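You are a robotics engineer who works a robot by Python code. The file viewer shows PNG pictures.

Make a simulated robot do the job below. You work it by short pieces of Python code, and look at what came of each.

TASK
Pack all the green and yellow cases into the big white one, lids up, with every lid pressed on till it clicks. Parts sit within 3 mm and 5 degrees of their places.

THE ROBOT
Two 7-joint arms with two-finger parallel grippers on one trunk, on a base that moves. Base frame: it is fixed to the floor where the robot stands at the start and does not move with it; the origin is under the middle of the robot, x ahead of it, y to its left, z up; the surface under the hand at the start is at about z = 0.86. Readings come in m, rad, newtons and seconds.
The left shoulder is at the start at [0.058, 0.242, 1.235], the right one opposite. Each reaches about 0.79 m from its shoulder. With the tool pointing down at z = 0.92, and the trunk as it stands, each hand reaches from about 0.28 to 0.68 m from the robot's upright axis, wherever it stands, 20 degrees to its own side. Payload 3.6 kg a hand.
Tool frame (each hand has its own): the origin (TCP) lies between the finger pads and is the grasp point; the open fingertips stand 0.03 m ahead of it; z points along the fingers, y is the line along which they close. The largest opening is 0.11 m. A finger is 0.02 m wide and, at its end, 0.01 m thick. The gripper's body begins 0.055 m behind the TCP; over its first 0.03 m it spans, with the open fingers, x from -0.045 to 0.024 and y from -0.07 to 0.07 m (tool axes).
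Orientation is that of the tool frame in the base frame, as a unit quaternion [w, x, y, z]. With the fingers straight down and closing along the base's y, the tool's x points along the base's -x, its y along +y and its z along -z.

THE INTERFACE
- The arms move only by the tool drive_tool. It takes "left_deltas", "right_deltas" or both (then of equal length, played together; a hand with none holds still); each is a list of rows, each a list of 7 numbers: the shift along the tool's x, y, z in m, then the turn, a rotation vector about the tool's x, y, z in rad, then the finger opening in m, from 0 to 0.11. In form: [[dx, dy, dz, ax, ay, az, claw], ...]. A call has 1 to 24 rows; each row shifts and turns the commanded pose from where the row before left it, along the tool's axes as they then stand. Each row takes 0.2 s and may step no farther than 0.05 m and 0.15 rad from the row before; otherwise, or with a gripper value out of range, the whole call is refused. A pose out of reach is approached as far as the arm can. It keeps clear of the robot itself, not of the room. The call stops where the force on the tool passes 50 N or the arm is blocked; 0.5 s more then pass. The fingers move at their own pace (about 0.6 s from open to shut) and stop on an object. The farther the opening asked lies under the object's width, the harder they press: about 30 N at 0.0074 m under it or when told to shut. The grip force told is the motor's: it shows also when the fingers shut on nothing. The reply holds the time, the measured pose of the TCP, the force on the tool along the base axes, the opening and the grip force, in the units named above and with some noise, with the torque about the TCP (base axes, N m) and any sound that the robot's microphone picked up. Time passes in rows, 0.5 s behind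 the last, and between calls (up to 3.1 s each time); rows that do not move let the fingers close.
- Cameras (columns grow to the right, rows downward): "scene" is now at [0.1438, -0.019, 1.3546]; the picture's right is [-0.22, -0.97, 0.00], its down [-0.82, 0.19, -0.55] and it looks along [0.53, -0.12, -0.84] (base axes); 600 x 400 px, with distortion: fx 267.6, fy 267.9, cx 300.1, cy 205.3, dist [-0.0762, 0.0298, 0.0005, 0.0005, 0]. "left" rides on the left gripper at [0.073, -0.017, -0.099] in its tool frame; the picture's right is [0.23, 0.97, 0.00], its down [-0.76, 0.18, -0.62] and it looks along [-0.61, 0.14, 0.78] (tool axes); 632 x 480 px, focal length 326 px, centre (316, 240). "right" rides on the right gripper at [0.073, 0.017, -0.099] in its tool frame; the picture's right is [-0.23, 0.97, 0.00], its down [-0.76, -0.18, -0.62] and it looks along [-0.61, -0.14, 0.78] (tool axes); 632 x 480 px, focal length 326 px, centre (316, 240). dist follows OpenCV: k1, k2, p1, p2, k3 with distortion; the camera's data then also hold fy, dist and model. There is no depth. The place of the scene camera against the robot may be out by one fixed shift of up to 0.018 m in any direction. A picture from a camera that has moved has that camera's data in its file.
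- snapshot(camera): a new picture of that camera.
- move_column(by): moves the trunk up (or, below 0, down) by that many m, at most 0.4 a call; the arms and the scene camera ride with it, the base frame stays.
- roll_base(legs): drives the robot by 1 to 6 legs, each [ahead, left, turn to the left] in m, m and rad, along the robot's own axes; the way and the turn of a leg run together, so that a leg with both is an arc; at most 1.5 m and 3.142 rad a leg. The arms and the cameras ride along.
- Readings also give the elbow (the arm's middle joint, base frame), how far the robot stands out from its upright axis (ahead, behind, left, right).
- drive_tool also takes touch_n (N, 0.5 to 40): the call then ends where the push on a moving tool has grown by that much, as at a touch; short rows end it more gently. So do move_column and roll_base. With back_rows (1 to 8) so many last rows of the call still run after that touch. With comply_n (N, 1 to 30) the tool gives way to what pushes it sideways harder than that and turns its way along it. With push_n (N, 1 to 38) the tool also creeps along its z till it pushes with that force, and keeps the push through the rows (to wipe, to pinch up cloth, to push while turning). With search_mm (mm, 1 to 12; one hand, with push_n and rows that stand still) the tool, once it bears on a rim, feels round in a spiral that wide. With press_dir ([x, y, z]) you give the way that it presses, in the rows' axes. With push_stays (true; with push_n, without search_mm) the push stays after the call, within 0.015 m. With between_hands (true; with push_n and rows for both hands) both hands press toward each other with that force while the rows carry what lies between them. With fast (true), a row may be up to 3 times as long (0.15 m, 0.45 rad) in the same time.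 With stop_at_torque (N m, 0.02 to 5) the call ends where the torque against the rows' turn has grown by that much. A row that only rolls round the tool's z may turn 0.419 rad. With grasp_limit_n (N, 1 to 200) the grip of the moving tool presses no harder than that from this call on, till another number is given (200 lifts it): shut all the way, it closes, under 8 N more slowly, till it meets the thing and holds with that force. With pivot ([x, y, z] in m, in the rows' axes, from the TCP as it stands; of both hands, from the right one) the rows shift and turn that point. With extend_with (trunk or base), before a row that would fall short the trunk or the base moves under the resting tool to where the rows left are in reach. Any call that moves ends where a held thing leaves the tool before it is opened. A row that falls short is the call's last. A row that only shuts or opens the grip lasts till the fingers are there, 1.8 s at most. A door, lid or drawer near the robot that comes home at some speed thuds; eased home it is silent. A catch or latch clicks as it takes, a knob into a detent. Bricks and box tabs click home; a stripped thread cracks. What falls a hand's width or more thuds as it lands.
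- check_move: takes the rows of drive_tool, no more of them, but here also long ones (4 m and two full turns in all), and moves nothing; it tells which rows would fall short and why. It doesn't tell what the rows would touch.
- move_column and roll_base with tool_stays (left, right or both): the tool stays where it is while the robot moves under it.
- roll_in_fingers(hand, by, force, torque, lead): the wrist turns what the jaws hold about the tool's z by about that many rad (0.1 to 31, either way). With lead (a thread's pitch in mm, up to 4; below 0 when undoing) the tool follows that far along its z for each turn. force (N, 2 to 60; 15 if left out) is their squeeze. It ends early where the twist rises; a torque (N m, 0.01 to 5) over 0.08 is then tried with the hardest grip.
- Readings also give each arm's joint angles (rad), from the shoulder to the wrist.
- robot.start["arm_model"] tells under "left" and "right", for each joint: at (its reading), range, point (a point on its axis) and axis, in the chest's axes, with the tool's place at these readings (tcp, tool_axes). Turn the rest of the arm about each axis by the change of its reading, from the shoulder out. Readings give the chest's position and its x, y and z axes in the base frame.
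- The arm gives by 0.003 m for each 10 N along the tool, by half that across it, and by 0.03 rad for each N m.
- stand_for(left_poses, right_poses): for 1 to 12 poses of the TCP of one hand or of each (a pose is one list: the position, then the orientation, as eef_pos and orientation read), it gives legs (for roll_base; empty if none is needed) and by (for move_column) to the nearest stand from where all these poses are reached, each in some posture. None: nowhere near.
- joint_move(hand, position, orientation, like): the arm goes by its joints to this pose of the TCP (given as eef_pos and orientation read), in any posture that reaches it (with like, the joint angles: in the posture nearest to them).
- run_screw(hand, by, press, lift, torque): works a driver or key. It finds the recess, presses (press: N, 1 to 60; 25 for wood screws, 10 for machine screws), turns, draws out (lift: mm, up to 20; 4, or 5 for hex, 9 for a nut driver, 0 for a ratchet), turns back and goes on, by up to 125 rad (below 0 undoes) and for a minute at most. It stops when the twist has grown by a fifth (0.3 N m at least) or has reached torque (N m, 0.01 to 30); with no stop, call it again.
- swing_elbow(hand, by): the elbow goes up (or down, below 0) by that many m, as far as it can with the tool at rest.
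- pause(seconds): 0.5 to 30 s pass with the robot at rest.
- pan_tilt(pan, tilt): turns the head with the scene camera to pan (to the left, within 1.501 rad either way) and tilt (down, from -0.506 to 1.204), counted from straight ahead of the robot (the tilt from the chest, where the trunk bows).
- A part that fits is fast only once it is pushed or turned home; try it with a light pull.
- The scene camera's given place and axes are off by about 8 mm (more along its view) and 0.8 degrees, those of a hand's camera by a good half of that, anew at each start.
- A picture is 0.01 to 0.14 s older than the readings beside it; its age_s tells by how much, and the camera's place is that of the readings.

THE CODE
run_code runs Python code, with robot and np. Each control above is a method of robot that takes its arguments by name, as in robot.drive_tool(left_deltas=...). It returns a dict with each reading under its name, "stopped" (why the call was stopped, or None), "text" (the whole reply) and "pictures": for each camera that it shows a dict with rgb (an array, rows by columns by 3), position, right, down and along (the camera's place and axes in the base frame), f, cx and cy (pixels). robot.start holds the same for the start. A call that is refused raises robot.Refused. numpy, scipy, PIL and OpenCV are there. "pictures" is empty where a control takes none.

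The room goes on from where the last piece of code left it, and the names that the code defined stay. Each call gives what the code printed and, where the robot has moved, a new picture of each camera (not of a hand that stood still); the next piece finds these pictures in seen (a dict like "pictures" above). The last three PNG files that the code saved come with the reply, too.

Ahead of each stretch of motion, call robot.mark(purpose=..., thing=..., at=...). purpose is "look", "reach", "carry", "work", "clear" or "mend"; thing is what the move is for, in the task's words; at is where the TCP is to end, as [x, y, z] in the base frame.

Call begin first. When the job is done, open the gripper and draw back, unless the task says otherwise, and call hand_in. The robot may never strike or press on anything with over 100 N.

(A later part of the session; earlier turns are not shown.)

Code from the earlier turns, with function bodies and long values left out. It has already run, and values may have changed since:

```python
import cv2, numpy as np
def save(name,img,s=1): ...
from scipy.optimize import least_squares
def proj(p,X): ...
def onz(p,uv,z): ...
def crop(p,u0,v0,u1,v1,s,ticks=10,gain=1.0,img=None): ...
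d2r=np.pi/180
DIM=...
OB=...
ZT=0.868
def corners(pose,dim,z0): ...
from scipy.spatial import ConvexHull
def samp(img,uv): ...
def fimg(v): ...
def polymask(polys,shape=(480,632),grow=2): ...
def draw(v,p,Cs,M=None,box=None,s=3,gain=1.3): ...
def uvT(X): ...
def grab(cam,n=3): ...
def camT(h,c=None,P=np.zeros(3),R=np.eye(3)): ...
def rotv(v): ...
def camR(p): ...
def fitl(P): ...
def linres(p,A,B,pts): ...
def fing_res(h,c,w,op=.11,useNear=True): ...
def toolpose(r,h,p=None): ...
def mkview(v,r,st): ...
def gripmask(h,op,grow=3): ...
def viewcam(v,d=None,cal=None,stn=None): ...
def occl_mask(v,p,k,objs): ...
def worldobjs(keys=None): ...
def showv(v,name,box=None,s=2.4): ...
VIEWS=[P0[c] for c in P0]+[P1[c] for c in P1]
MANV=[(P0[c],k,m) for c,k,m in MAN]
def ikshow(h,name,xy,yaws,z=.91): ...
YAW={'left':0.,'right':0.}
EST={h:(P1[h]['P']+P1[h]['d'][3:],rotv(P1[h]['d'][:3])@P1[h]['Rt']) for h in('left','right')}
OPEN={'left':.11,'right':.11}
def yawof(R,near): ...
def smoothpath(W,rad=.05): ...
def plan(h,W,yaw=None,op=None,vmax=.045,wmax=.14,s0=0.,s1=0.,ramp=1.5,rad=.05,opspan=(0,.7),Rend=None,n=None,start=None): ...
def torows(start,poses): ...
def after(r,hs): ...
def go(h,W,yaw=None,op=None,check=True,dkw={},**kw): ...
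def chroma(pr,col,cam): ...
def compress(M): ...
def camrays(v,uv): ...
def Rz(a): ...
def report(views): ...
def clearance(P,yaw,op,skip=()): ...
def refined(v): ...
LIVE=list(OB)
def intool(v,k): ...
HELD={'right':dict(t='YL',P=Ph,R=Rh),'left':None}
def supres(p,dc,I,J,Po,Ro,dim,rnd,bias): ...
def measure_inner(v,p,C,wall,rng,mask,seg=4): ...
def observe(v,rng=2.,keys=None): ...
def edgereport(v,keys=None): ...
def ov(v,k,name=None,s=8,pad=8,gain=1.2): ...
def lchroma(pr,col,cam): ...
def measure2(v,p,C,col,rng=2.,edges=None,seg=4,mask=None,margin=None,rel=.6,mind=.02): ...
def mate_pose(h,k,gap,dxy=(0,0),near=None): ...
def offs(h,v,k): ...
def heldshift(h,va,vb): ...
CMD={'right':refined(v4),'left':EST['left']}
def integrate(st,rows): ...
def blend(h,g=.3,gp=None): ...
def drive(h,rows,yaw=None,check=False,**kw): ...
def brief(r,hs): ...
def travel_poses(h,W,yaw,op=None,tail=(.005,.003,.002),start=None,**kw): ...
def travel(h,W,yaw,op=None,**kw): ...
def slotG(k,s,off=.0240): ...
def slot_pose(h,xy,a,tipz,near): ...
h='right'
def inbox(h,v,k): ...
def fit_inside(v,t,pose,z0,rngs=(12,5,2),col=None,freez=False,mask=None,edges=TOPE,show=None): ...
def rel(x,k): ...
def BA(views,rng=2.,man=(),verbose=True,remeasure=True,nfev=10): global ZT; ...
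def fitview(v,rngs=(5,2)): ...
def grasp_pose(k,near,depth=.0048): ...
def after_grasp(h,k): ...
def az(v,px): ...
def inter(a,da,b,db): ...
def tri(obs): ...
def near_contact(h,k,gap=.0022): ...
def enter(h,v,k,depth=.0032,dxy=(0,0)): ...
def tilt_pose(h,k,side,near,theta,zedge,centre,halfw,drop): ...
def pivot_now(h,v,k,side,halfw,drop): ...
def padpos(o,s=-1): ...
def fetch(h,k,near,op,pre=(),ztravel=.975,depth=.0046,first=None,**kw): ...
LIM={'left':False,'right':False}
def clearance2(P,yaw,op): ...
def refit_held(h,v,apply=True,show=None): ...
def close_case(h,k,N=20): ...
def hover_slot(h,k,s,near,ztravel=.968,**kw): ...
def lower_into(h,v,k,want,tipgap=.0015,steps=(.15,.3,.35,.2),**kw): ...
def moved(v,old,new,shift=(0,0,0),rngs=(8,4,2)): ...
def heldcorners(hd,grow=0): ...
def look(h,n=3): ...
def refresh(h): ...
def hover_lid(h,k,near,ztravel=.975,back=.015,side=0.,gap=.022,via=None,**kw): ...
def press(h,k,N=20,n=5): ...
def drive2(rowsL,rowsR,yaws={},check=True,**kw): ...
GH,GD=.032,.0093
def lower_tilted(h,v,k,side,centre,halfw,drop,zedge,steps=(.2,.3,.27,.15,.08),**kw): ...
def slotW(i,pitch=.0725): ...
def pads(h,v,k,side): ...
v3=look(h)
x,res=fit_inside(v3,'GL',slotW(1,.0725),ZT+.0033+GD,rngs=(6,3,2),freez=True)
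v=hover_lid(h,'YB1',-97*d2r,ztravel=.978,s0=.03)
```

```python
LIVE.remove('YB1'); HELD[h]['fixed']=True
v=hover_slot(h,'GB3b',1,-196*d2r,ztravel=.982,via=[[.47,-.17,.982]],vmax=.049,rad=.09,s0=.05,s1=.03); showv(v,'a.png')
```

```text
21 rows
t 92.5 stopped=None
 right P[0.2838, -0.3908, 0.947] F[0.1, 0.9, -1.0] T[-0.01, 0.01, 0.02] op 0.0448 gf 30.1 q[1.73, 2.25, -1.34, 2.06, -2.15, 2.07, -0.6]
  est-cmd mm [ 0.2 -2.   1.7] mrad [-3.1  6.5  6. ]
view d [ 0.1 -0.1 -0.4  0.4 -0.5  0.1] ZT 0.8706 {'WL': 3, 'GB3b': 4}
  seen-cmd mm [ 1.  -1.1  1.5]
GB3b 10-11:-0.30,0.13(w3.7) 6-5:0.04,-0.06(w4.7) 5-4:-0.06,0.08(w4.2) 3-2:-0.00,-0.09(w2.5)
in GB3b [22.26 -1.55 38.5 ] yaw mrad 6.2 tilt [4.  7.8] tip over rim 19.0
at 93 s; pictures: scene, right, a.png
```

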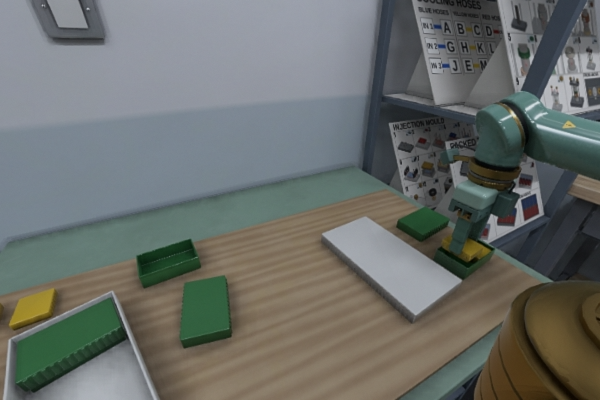

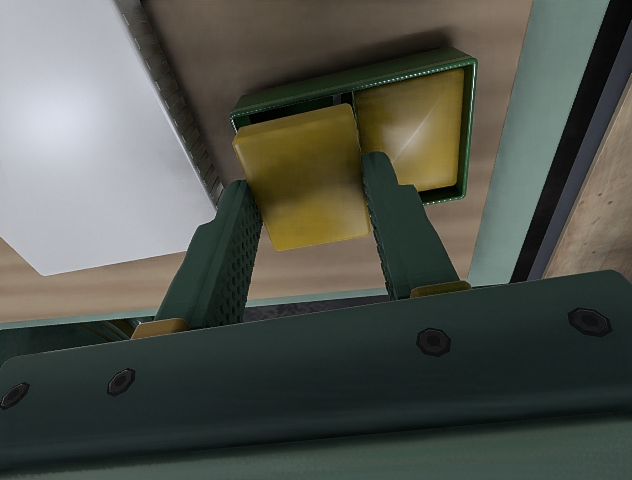

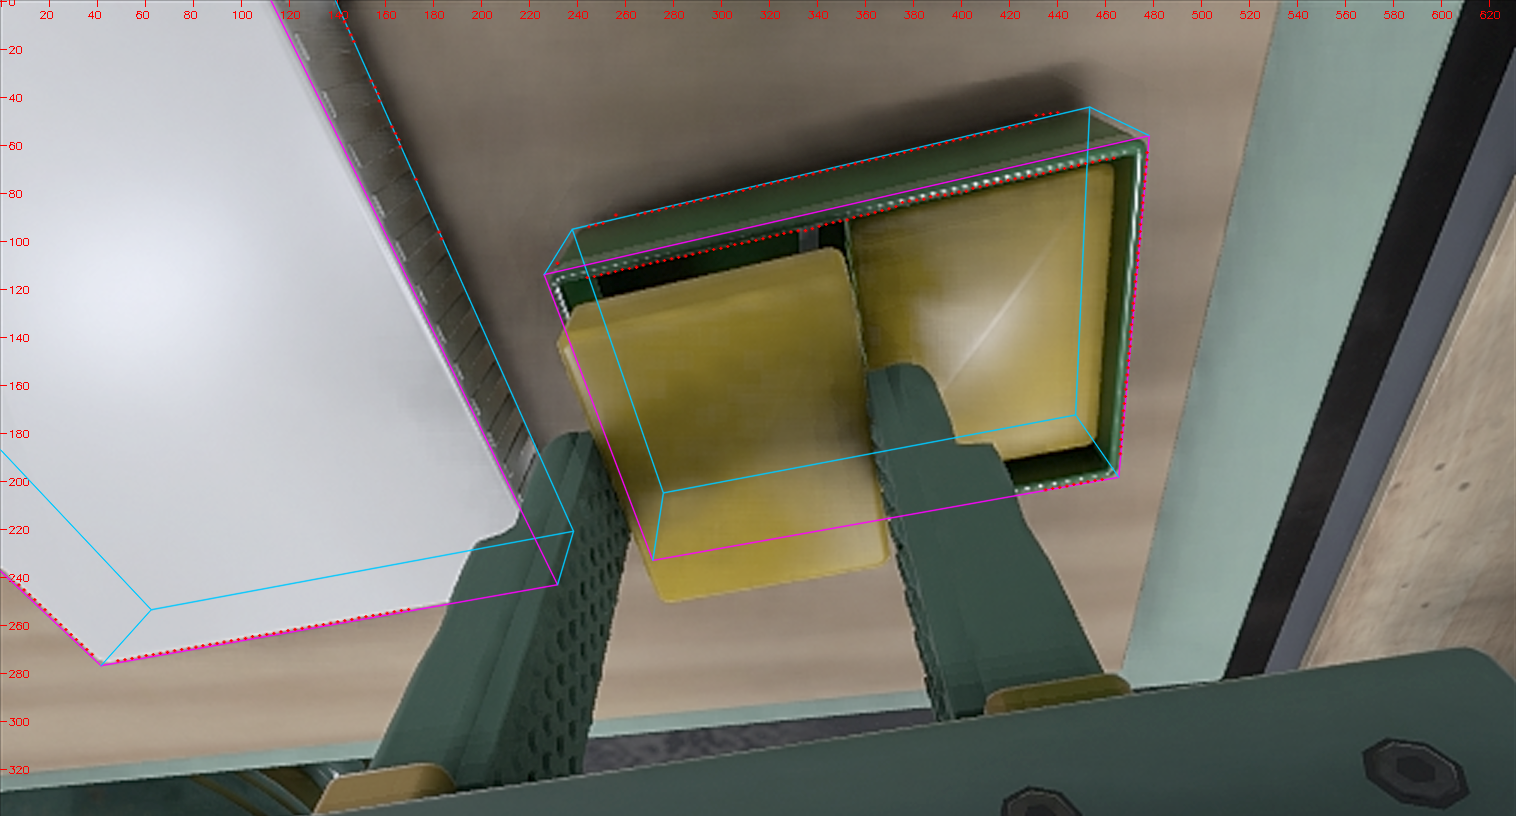

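```python
import inspect
print(h); vv=look(h); save('a.png',vv['rgb'],1.6); inbox(h,v,'GB3b'); print(OPEN,YAW,LIM)
s=grab('scene'); save('b.png',s['rgb'],1.8)
```

```text
right
in GB3b [22.26 -1.55 38.5 ] yaw mrad 6.2 tilt [4.  7.8] tip over rim 19.0
{'left': 0.058, 'right': 0.0} {'left': np.float64(2.089909579427269), 'right': np.float64(-3.41239079273469)} {'left': False, 'right': False}
at 93 s; pictures: a.png, b.png
```

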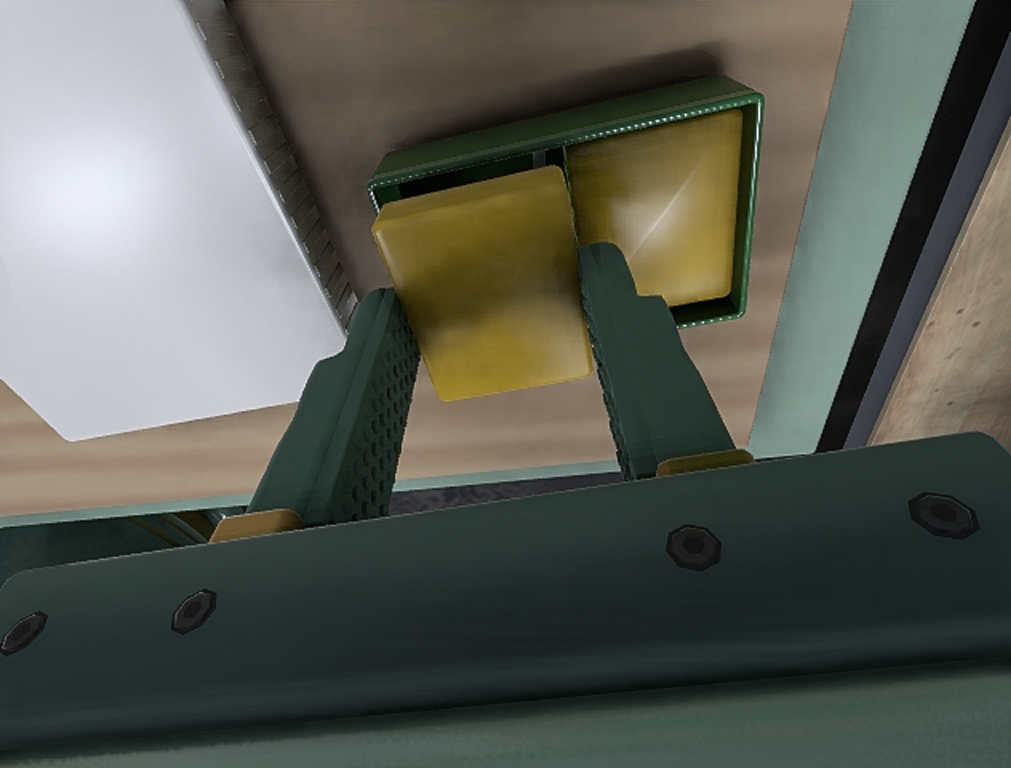

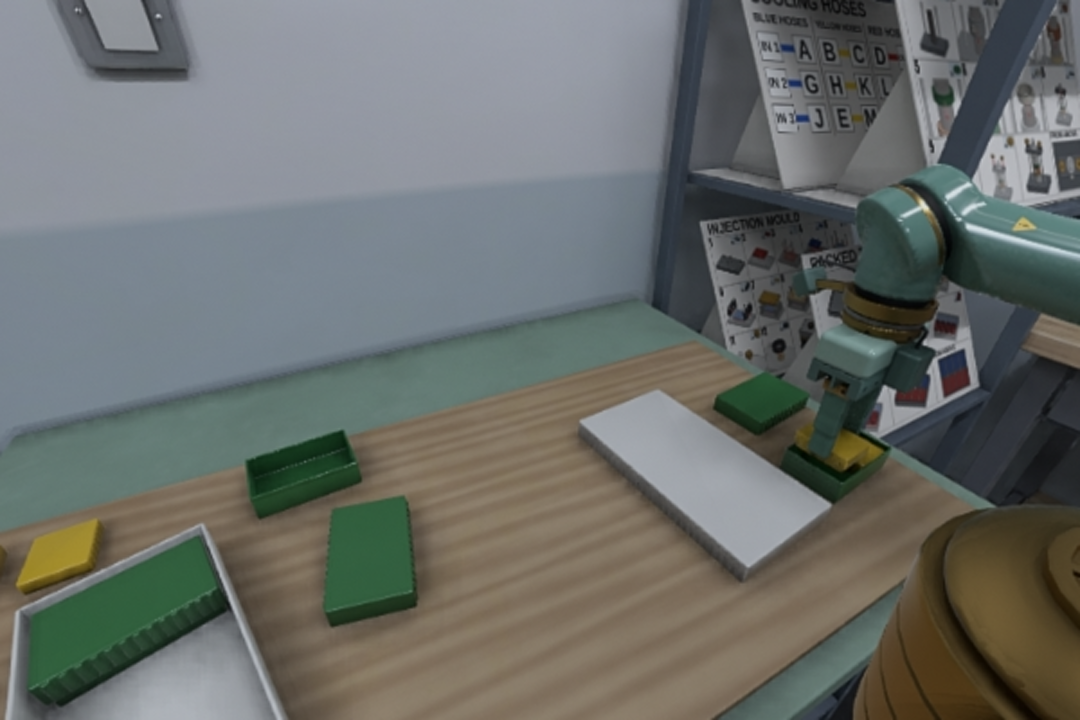

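```python
blend(h,.3,1.); r=lower_into(h,v,'GB3b',(.0238,0),tipgap=.003,grasp_limit_n=3)
v=look(h); fitview(v,(4,2)); edgereport(v,['GB3b']); inbox(h,v,'GB3b'); save('a.png',crop(v,180,20,520,280,3))
```

```text
in GB3b [22.26 -1.55 38.5 ] yaw mrad 6.2 tilt [4.  7.8] tip over rim 19.0
t 93.8 stopped=None
 right P[0.2823, -0.3874, 0.9316] F[0.3, 0.0, -0.7] T[0.01, 0.03, 0.02] op 0.0455 gf 4.7 q[1.75, 2.26, -1.4, 2.09, -2.15, 2.03, -0.56]
  est-cmd mm [-1.4  1.2  0.3] mrad [-3.7  1.9 -1.2]
view d [ 0.2 -0.7  0.2  0.9  0.  -0.9] ZT 0.8706 {'GB3b': 5}
  seen-cmd mm [-0.1  1.2  0.2]
GB3b 10-11:-0.22,-0.07(w4.4) 6-5:0.04,-0.09(w5.0) 5-4:0.07,0.20(w4.6) 7-3:-0.31,-0.41(w1.7) 3-2:-0.01,-0.12(w2.5)
in GB3b [25.19  0.74 22.79] yaw mrad -2.5 tilt [3.  8.7] tip over rim 3.3
at 94 s; pictures: scene, right, a.png
```

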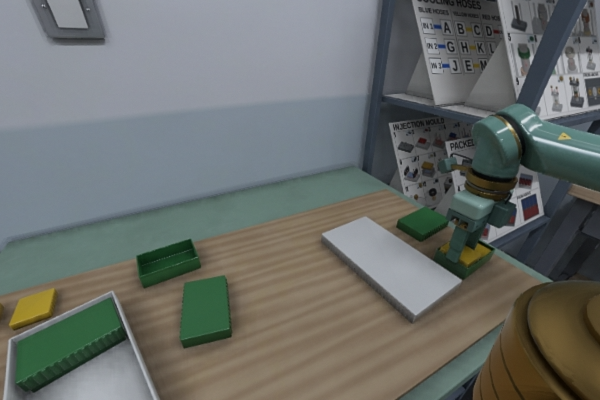

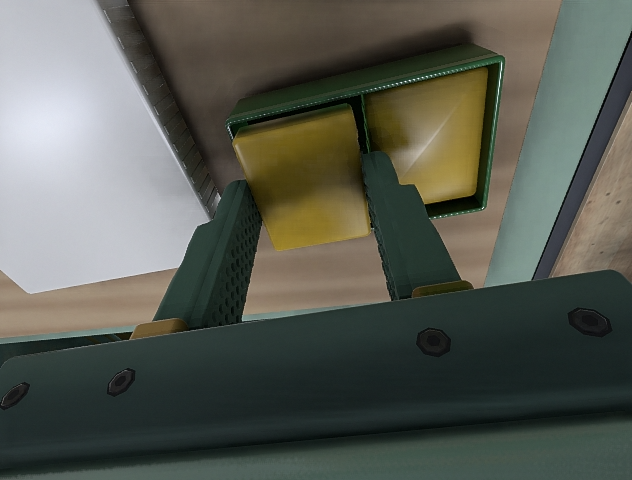

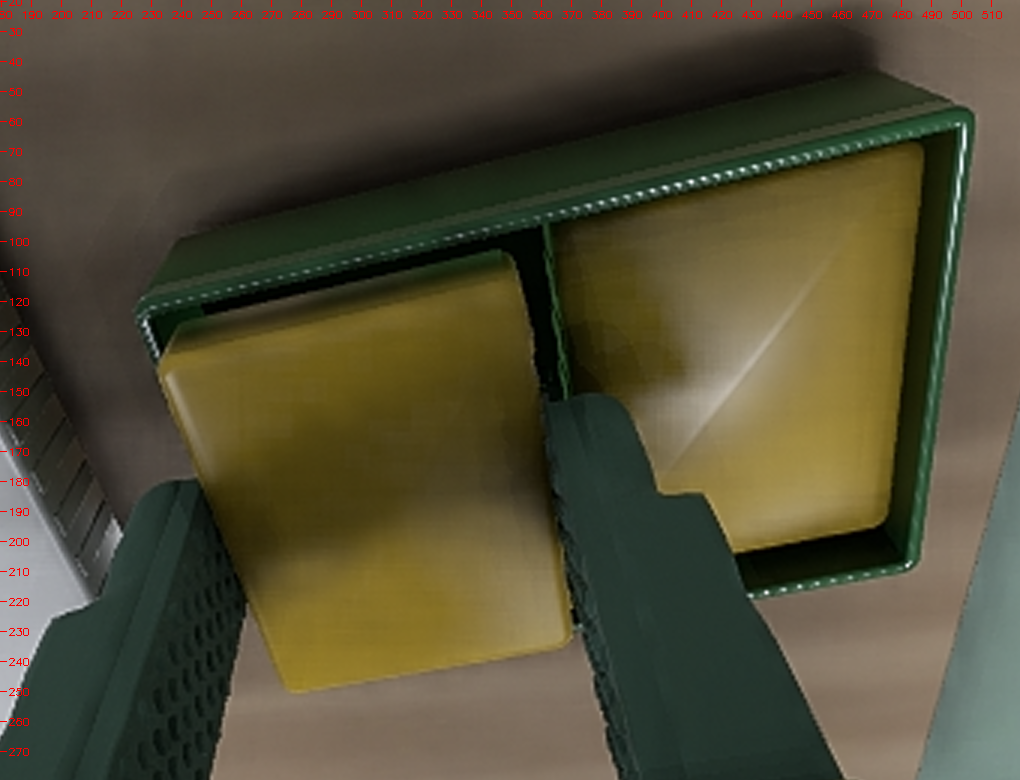

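```python
robot.mark(purpose='clear',thing='yellow case',at=CMD[h][0].tolist())
r=drive(h,[[0,0,0,0,0,0,.056]]); HELD[h]=None
v=look(h); fitview(v,(4,2)); edgereport(v,['GB3b'])
a=OB['GB3b'][2]+np.pi/2
for s in(1,-1):
    x,res=fit_inside(v,'YL',np.r_[slotG('GB3b',s),a],ZT+.0078,rngs=(6,3,2),freez=True); print(s,rel(x,'GB3b'),round((x[3]-ZT)*1000,1),res)
save('a.png',crop(v,180,20,520,280,3))
```

```text
t 94.4 stopped=None
 right P[0.282, -0.3874, 0.9303] F[-0.1, -0.2, -0.2] T[0.02, 0.01, 0.03] op 0.0563 gf 0.0 q[1.75, 2.26, -1.4, 2.08, -2.15, 2.02, -0.56]
  >> right_mean force: [-0.07, -0.3, -0.28]
  est-cmd mm [-1.3  0.9 -1.1] mrad [-2.6  1.3 -0.9]
view d [-0.2 -0.1  0.   1.  -0.7  0.4] ZT 0.8706 {'GB3b': 5}
  seen-cmd mm [-0.3  0.1  0.2]
GB3b 10-11:-0.11,0.17(w4.6) 6-5:0.03,-0.06(w5.0) 5-4:0.03,-0.08(w4.7) 3-2:-0.06,-0.13(w2.6) 4-7:0.05,-0.04(w3.1)
1 (array([24.8,  0.1]), np.float64(0.1)) 9.1 [ 0.14  0.13  0.11  0.13  0.02 -0.03 -0.03  0.02]
-1 (array([-24.1,  -0.2]), np.float64(-0.4)) 8.5 [-0.11  0.1  -0.02  0.02  0.06 -0.05]
at 94 s; pictures: scene, right, a.png
```

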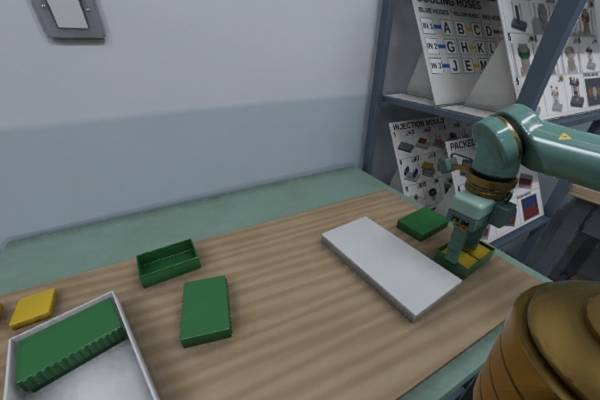

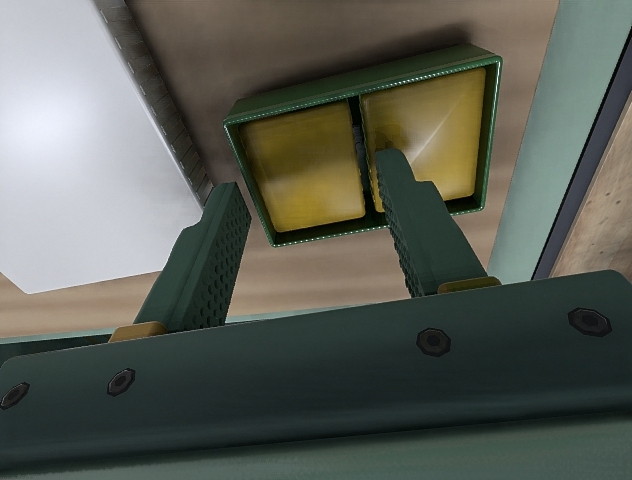

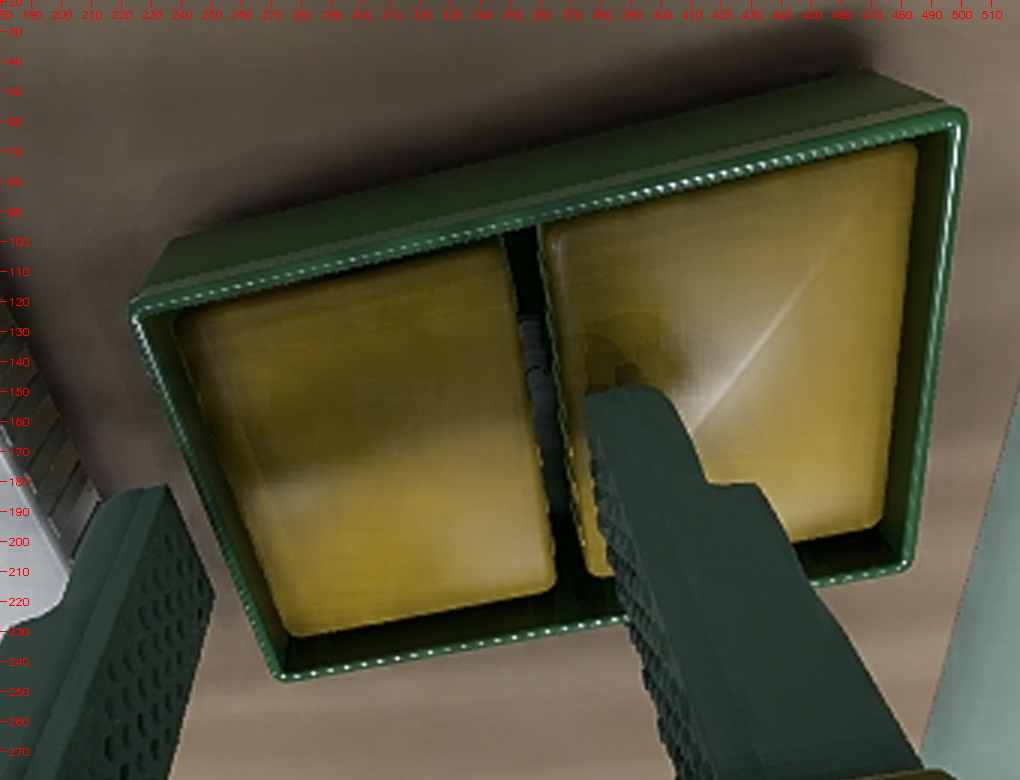

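```python
Pg,yw=grasp_pose('GL3',-104*d2r,.0055); print(Pg,yw/d2r,clearance2(Pg,yw,.082),uvT(Pg[:2]))
print([ (vv['cam'],len(vv['obs']['GL3'][1])//2) for vv in VIEWS if 'GL3' in vv['obs']])
v=fetch(h,'GL3',-104*d2r,.082,depth=.0055,ztravel=.965)
showv(v,'a.png')
```

```text
[ 0.37864526 -0.47155744  0.91597534] -104.60816554740106 [('GL3', np.float64(7.9))] [ 0.52195455 -0.30545391]
[('scene', 4), ('right', 4), ('scene', 4), ('right', 5), ('right', 3), ('right', 3), ('right', 2), ('right', 4), ('right', 3), ('right', 3), ('right', 3), ('right', 2), ('right', 1), ('right', 1), ('right', 1), ('right', 4), ('right', 3), ('right', 2)]
[ 0.3786 -0.4716  0.916 ] -104.6 [('GL3', np.float64(7.9))]
17 rows
t 99.3 stopped=None
 right P[0.38, -0.4708, 0.9144] F[-0.8, -0.7, -0.1] T[-0.02, -0.02, -0.01] op 0.0690 gf 30.0 q[1.37, 1.91, -1.21, 1.57, -1.99, 1.8, -2.19]
  est-cmd mm [ 1.4  0.8 -1.6] mrad [ 0.9 -4.4 -1.6]
view d [ 0.1 -0.1 -0.2 -0.7  0.9  0.6] ZT 0.8706 {'GB3b': 4, 'GL3g': 5}
  seen-cmd mm [0.2 1.2 0.7]
in hand [-1.12 -0.67 45.64] [ 3.  -1.2 -2. ] grip depth 5.2
GL3g 4-0:-0.84,-0.24(w1.0) 6-5:-0.03,0.01(w4.9) 5-4:0.24,0.33(w1.0) 0-3:0.03,-0.02(w5.4) 7-6:0.42,0.32(w1.0)
at 99 s; pictures: scene, right, a.png
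```

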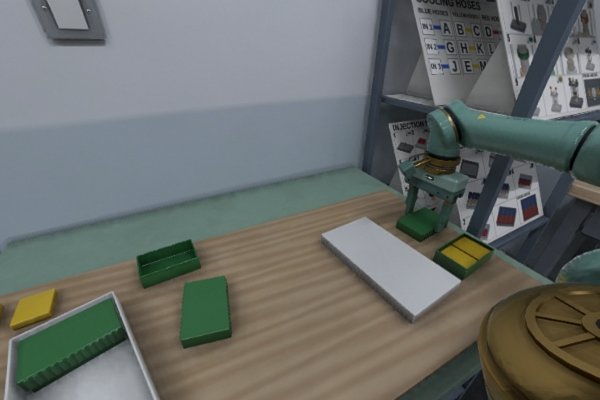

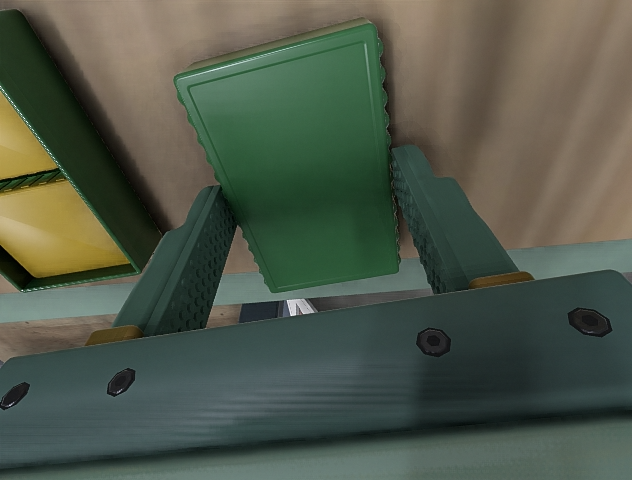

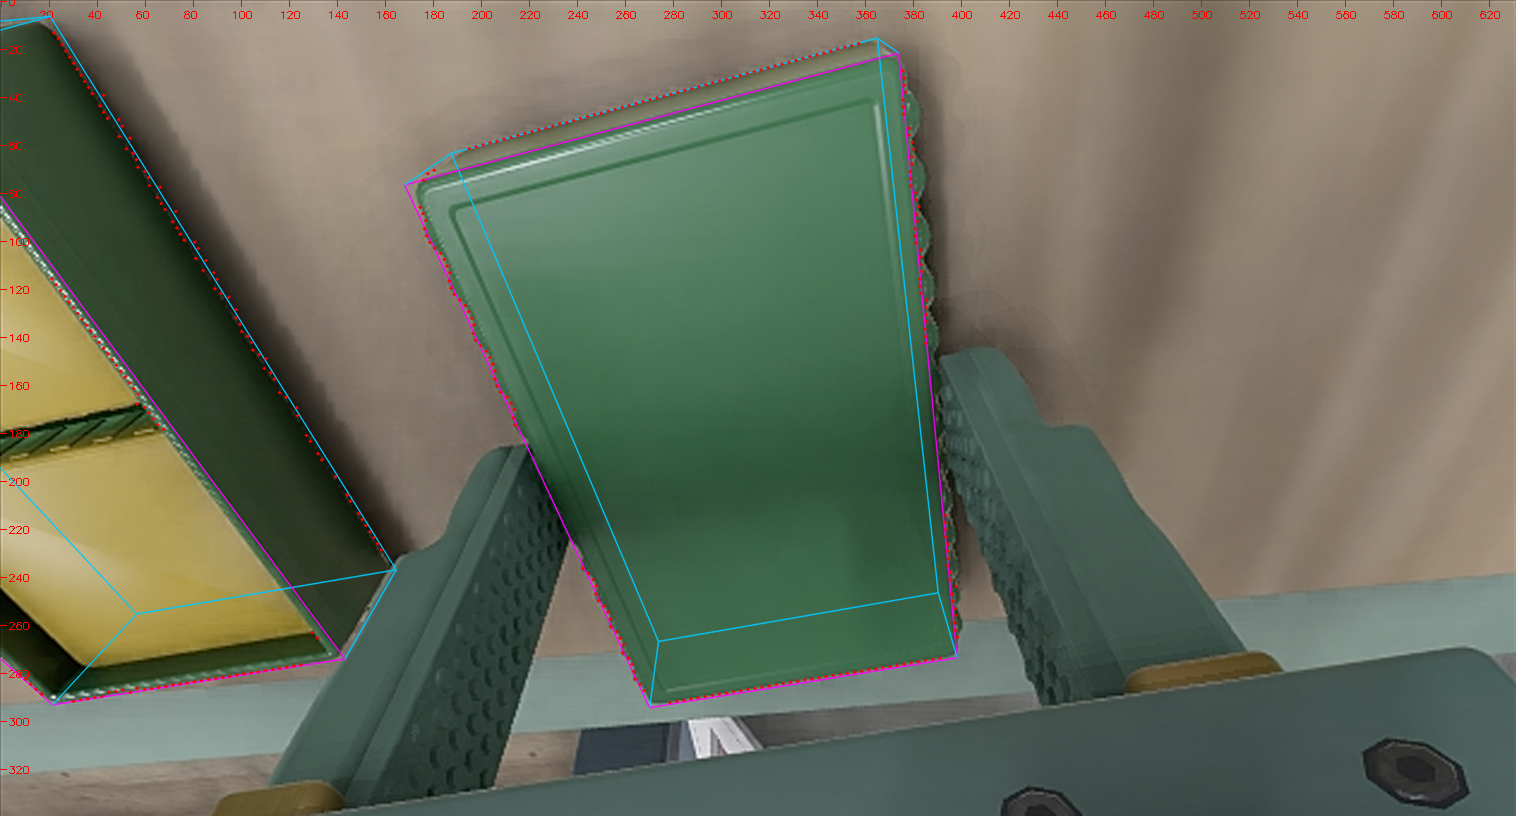

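```python
v=hover_lid(h,'GB3b',-106*d2r,ztravel=.969,back=-.002,side=-.021,gap=.017,rad=.025)
showv(v,'a.png')
```

```text
7 rows
t 101.1 stopped=None
 right P[0.2985, -0.4148, 0.9604] F[-0.4, -0.2, -0.1] T[0.01, 0.02, -0.03] op 0.0690 gf 29.8 q[1.5, 2.21, -1.23, 1.94, -1.98, 1.92, -2.15]
  est-cmd mm [ 0.5 -0.3 -0.6] mrad [ 0.  -0.   2.7]
view d [0. 0. 0. 0. 0. 0.] ZT 0.8706 {}
  seen-cmd mm [ 0.9  0.1 -0.4]
held change [-0.01  0.12  1.98 -0.51] 2-1:-0.06,0.11 5-4:0.35,0.20 7-6:0.03,0.10 4-7:0.36,-0.07
offset mm [ -2.17 -21.64  16.55] mrad [-3.7  1.3  3. ]
at 101 s; pictures: scene, right, a.png
```

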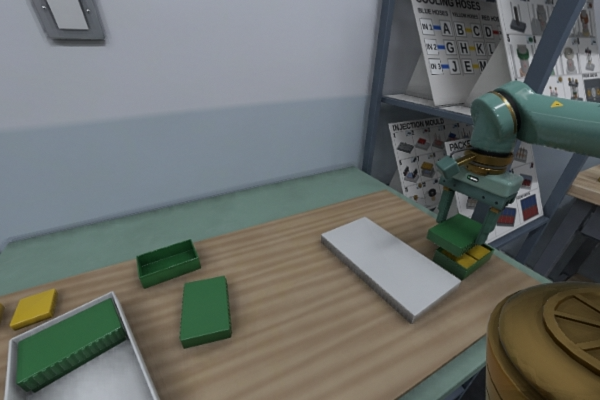

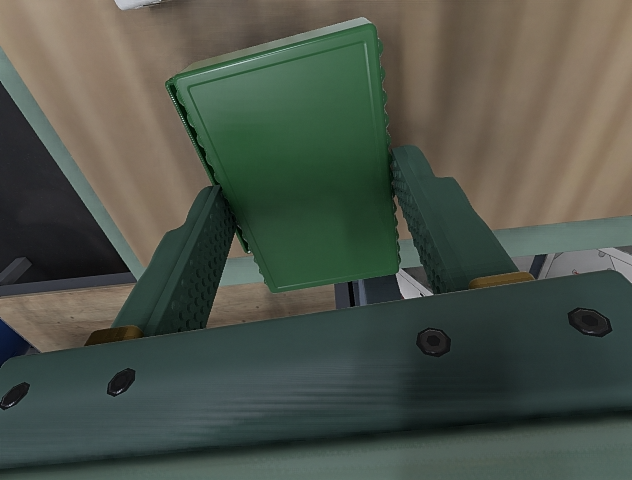

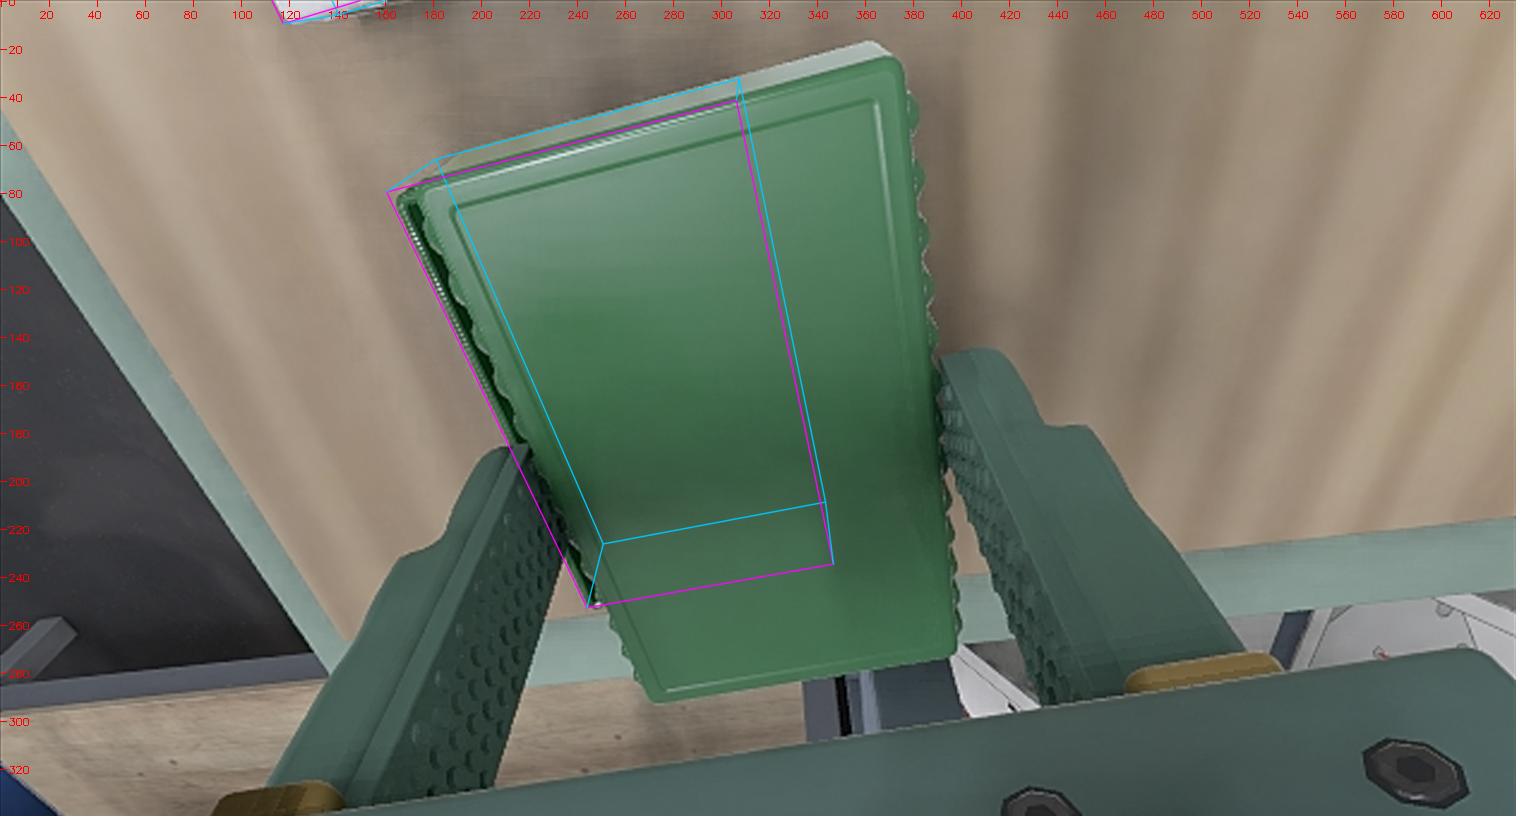

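```python
uvh=proj(camT(h),heldcorners(v['held'],0.)); v['mask']=v['mask0']|polymask([uvh[ConvexHull(uvh).vertices]],grow=0)
p=viewcam(v); C=corners(OB['GB3b'],DIM['GB'],ZT)
M=measure2(v,p,C,'G',rng=3,mask=v['mask0'],edges=None); print(len(M),set((m[0],m[1]) for m in M))
print(np.round(proj(p,C),1))
save('a.png',draw(v,p,[C],[M],(150,55,230,190),7)); save('b.png',draw(v,p,[C],[M],(215,215,275,270),9)); save('c.png',draw(v,p,[corners(OB['WL'],DIM['WL'],ZT)],None,(100,0,180,30),9))
```

```text
78 {(np.int32(5), np.int32(4)), (np.int32(4), np.int32(0)), (np.int32(6), np.int32(5)), (np.int32(0), np.int32(3))}
[[181.1  65.9]
 [250.9 226.1]
 [343.5 208.7]
 [307.4  32.3]
 [160.6  79.5]
 [244.1 252.8]
 [346.7 234.6]
 [306.3  41.3]]
at 101 s; pictures: a.png, b.png, c.png
```

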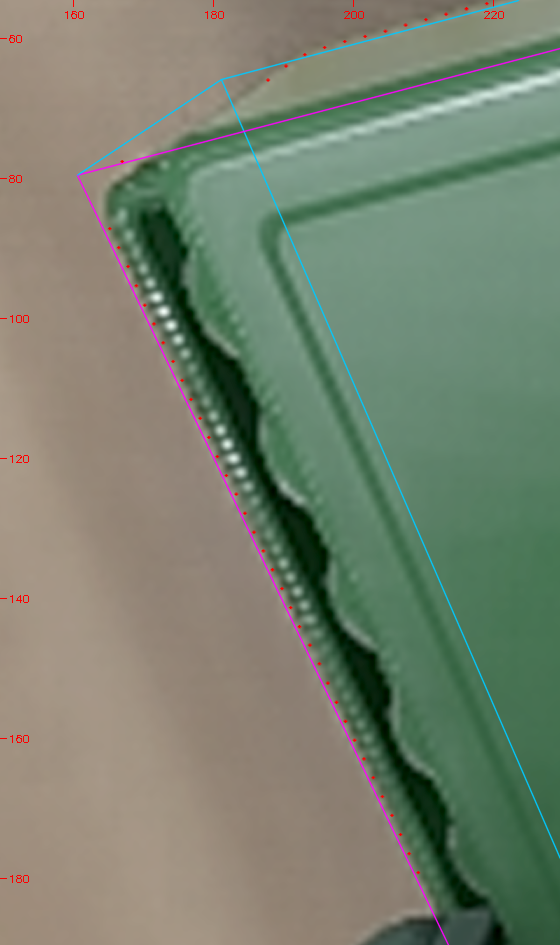

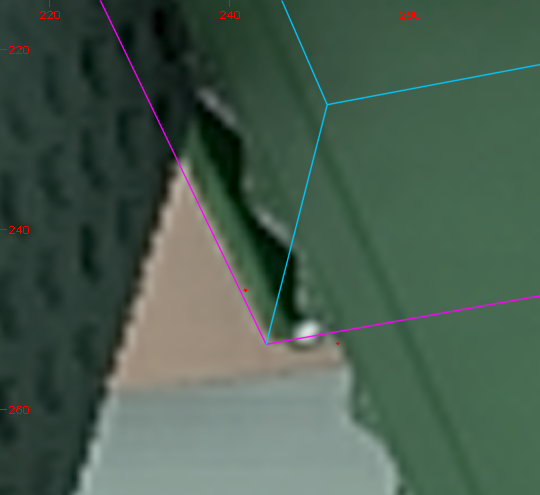

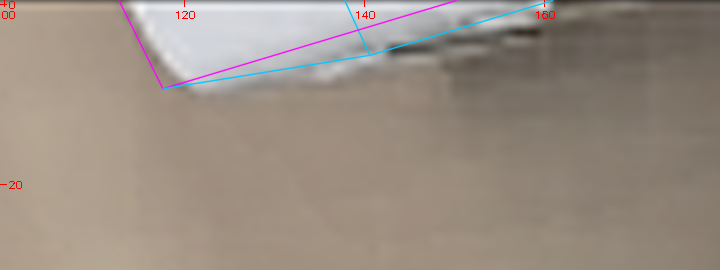

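```python
M54=[m for m in M if (m[0],m[1])==(5,4)]; c=np.array(compress(M54)); print(c)
c=np.r_[c,[[c[0,0]*0+6,5,248.3,253.1,1.5],[6,5,248.4,253.1,1.5]]]
v['obs']={'GB3b':(M54,c)}; BA(VIEWS,2,MANV,remeasure=[],verbose=True); print(np.round(v['d']*1000,1)); EST[h]=refined(v); edgereport(v); offs(h,v,'GB3b')
v2=near_contact(h,'GB3b'); showv(v2,'a.png')
```

```text
[[  5.           4.         204.4496422  169.09396958   4.94107804]
 [  5.           4.         172.93609596 103.58137352   4.94107804]]
cost 473.3 n 3312 ZT 0.8706 it 4
[ 0.2 -0.1 -0.1 -0.1  0.6 -0.3]
GB3b 5-4:-0.02,0.00(w4.9) 6-5:0.22,0.23(w1.5)
offset mm [ -2.8  -21.31  16.23] mrad [-3.7  1.1  2.8]
t 102.1 stopped=None
 right P[0.2768, -0.4127, 0.9463] F[1.0, 0.8, 0.4] T[0.0, 0.0, -0.04] op 0.0690 gf 29.7 q[1.54, 2.28, -1.3, 1.98, -1.97, 1.87, -2.15]
  est-cmd mm [ 0.1 -1.3 -0.5] mrad [ 7.6 -3.  -5.4]
view d [0. 0. 0. 0. 0. 0.] ZT 0.8706 {}
  seen-cmd mm [ 0.4 -0.1 -0.2]
offset mm [ 0.96 -0.08  2.51] mrad [ 1.1 -6.3 -5.7]
at 102 s; pictures: scene, right, a.png
```

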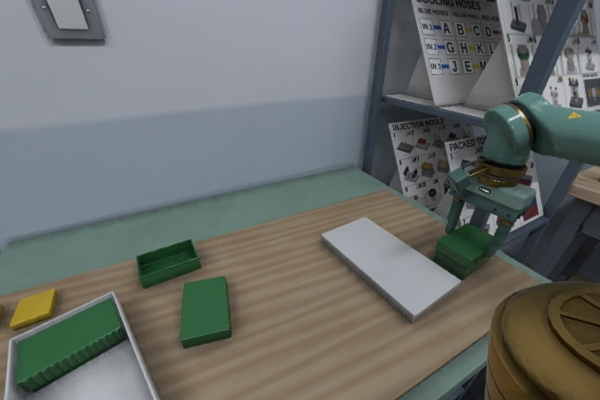

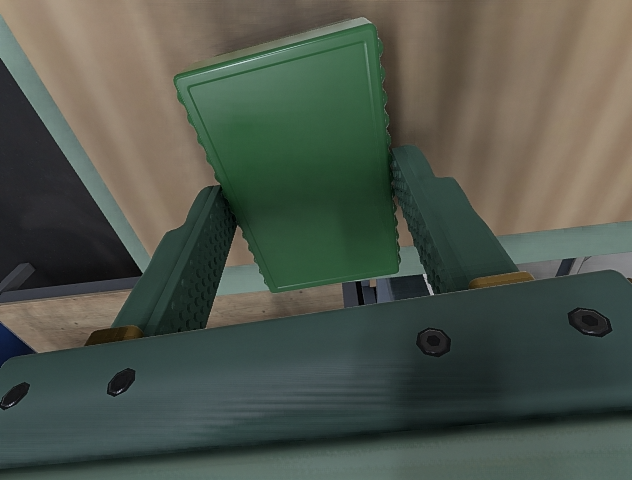

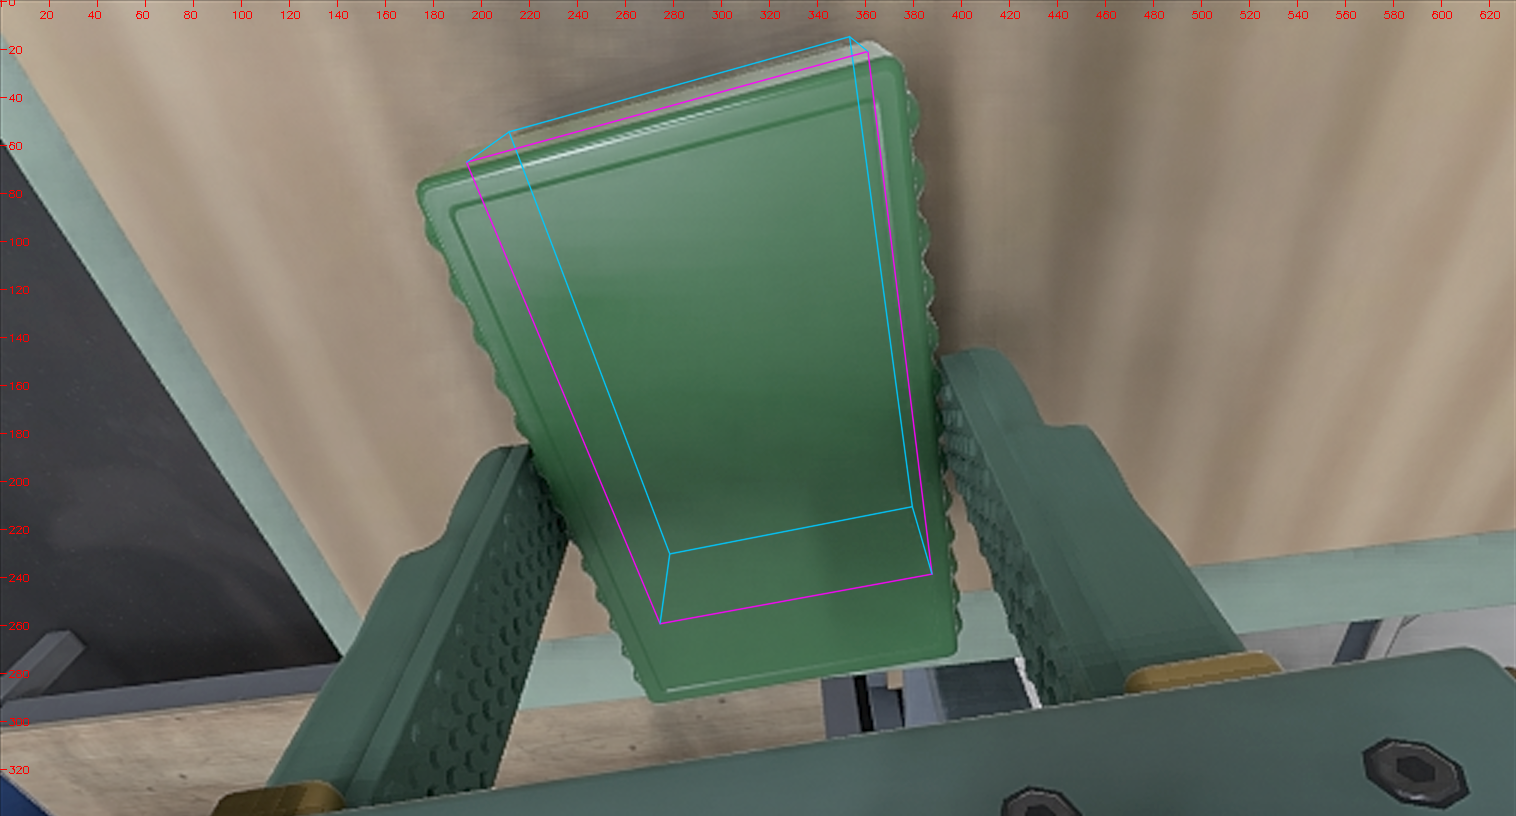

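```python
from scipy.ndimage import gaussian_filter, binary_dilation
def matmask(v,grow=6):
    p=viewcam(v); H,W=v['rgb'].shape[:2]; m=v['mask'].copy(); polys=[]
    for k,C in worldobjs(v['keys']).items():
        if ((C-p['position'])@p['along']).min()<.02: continue
        uv=proj(p,C)
        if np.abs(uv).max()<3000: polys.append(uv[ConvexHull(uv).vertices])
    if polys: m|=polymask(polys,m.shape,2)
    m=binary_dilation(m,iterations=grow); yy,xx=np.mgrid[:H,:W]; X=onz(p,np.c_[xx.ravel(),yy.ravel()],ZT); q=uvT(X).reshape(H,W,2)
    ok=~m&(q[...,0]>.266)&(q[...,1]>-.396)&(q[...,1]<.53)&(q[...,0]<.9); ok[:5]=ok[-5:]=False; ok[:,:5]=ok[:,-5:]=False
    return ok
def hp(v):
    g=np.log(fimg(v)+8.); return np.stack([gaussian_filter(g[...,i],1.)-gaussian_filter(g[...,i],4) for i in range(3)],-1)
def register(va,vb,apply=True,show=None):
    "pose of view vb from view va by the mat"
    pa=viewcam(va); ma,mb=matmask(va),matmask(vb); A,B=hp(va),hp(vb); yy,xx=np.nonzero(mb); sel=np.random.RandomState(0).rand(len(xx))<.5; xx,yy=xx[sel],yy[sel]
    uv=np.c_[xx,yy].astype(float); ua=proj(pa,onz(viewcam(vb),uv,ZT)); H,W=ma.shape
    ok=(ua[:,0]>5)&(ua[:,0]<W-6)&(ua[:,1]>5)&(ua[:,1]<H-6); ok[ok]=ma[np.round(ua[ok,1]).astype(int),np.round(ua[ok,0]).astype(int)]; uv=uv[ok]; b=B[yy[ok],xx[ok]]
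    def f(d):
        ua=proj(pa,onz(viewcam(vb,d),uv,ZT)); r=(samp(A,ua)-b).ravel()/.02; r=r/(1+r*r)**.25
        return np.r_[r,d/([.0014]*3+[.0007]*3)]
    r=least_squares(f,vb['d'],x_scale=.001,diff_step=None,method='lm'); print('n',len(uv),'cost',round(f(vb['d'])@f(vb['d'])),'->',round(r.fun@r.fun),'d',np.round(r.x*1000,2),'sd',np.round(np.sqrt(np.diag(np.linalg.inv(r.jac.T@r.jac)))*1000,2))
    if show:
        o=vb['rgb'].copy(); o[uv[:,1].astype(int),uv[:,0].astype(int),0]=255; save(show,o,1.5)
    if apply:
        vb['d']=r.x; EST[vb['cam']]=refined(vb)
    return r.x
VIEWS[:]=[u for u in VIEWS if u is not v2]
register(v,v2,show='a.png'); offs(h,v2,'GB3b')
```

```text
n 36195 cost 28323 -> 17844 d [ 0.39 -4.42 -0.72  0.1   0.52  0.16] sd [0.17 0.12 0.11 0.02 0.02 0.01]
offset mm [ 0.35 -0.23  2.66] mrad [ 5.3 -7.9 -6.5]
at 102 s; pictures: a.png
```

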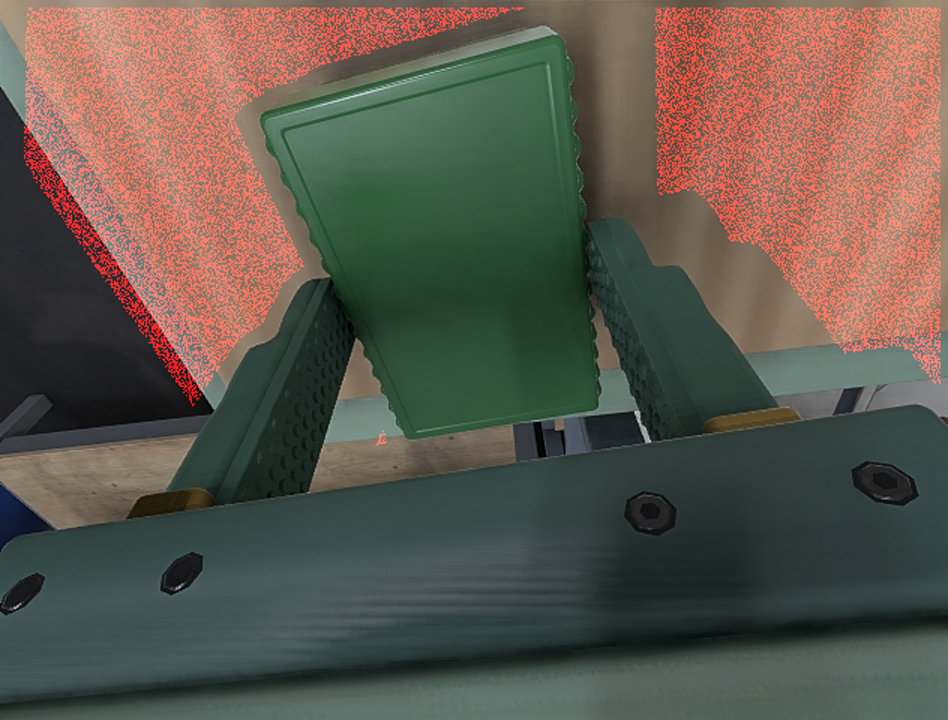

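```python
v3,r=enter(h,v2,'GB3b')
if abs(r[h+'_contact_force'][2])<3:
    v4,r=press(h,'GB3b',22,7)
    showv(v4,'a.png')
```

```text
offset mm [ 0.35 -0.23  2.66] mrad [ 5.3 -7.9 -6.5]
t 103.2 stopped=None
 right P[0.2768, -0.4122, 0.94] F[0.0, -0.6, 0.2] T[0.0, -0.03, -0.01] op 0.0690 gf 30.2 q[1.55, 2.28, -1.33, 2.0, -1.97, 1.84, -2.14]
  est-cmd mm [ 0.2 -0.9 -0.8] mrad [-2.3 -5.3 -0.2]
view d [0. 0. 0. 0. 0. 0.] ZT 0.8706 {}
  seen-cmd mm [-0.2  0.2  0.3]
offset mm [ 1.    0.43 -3.12] mrad [ 7.3 -0.4  3.3]
t 104.8 stopped=None
 right P[0.2775, -0.4119, 0.9251] F[0.4, -2.3, 21.8] T[0.19, 0.2, 0.01] op 0.0690 gf 29.9 q[1.56, 2.27, -1.38, 2.0, -1.98, 1.79, -2.12]
  >> right_mean force: [-0.05, -1.35, 10.24]
  >> heard: snap
  est-cmd mm [  0.8  -0.3 -15.4] mrad [-4.  -0.5 -0.2]
view d [0. 0. 0. 0. 0. 0.] ZT 0.8706 {}
  seen-cmd mm [-0.3  1.   0.4]
offset mm [  0.3    0.09 -18.42] mrad [4.2 1.8 3.5]
held change [-0.02  0.06  1.58  0.12] 4-7:0.01,-0.02 5-4:0.37,0.26 7-6:0.31,0.09 2-1:-0.08,0.07
at 105 s; pictures: scene, right, a.png
```

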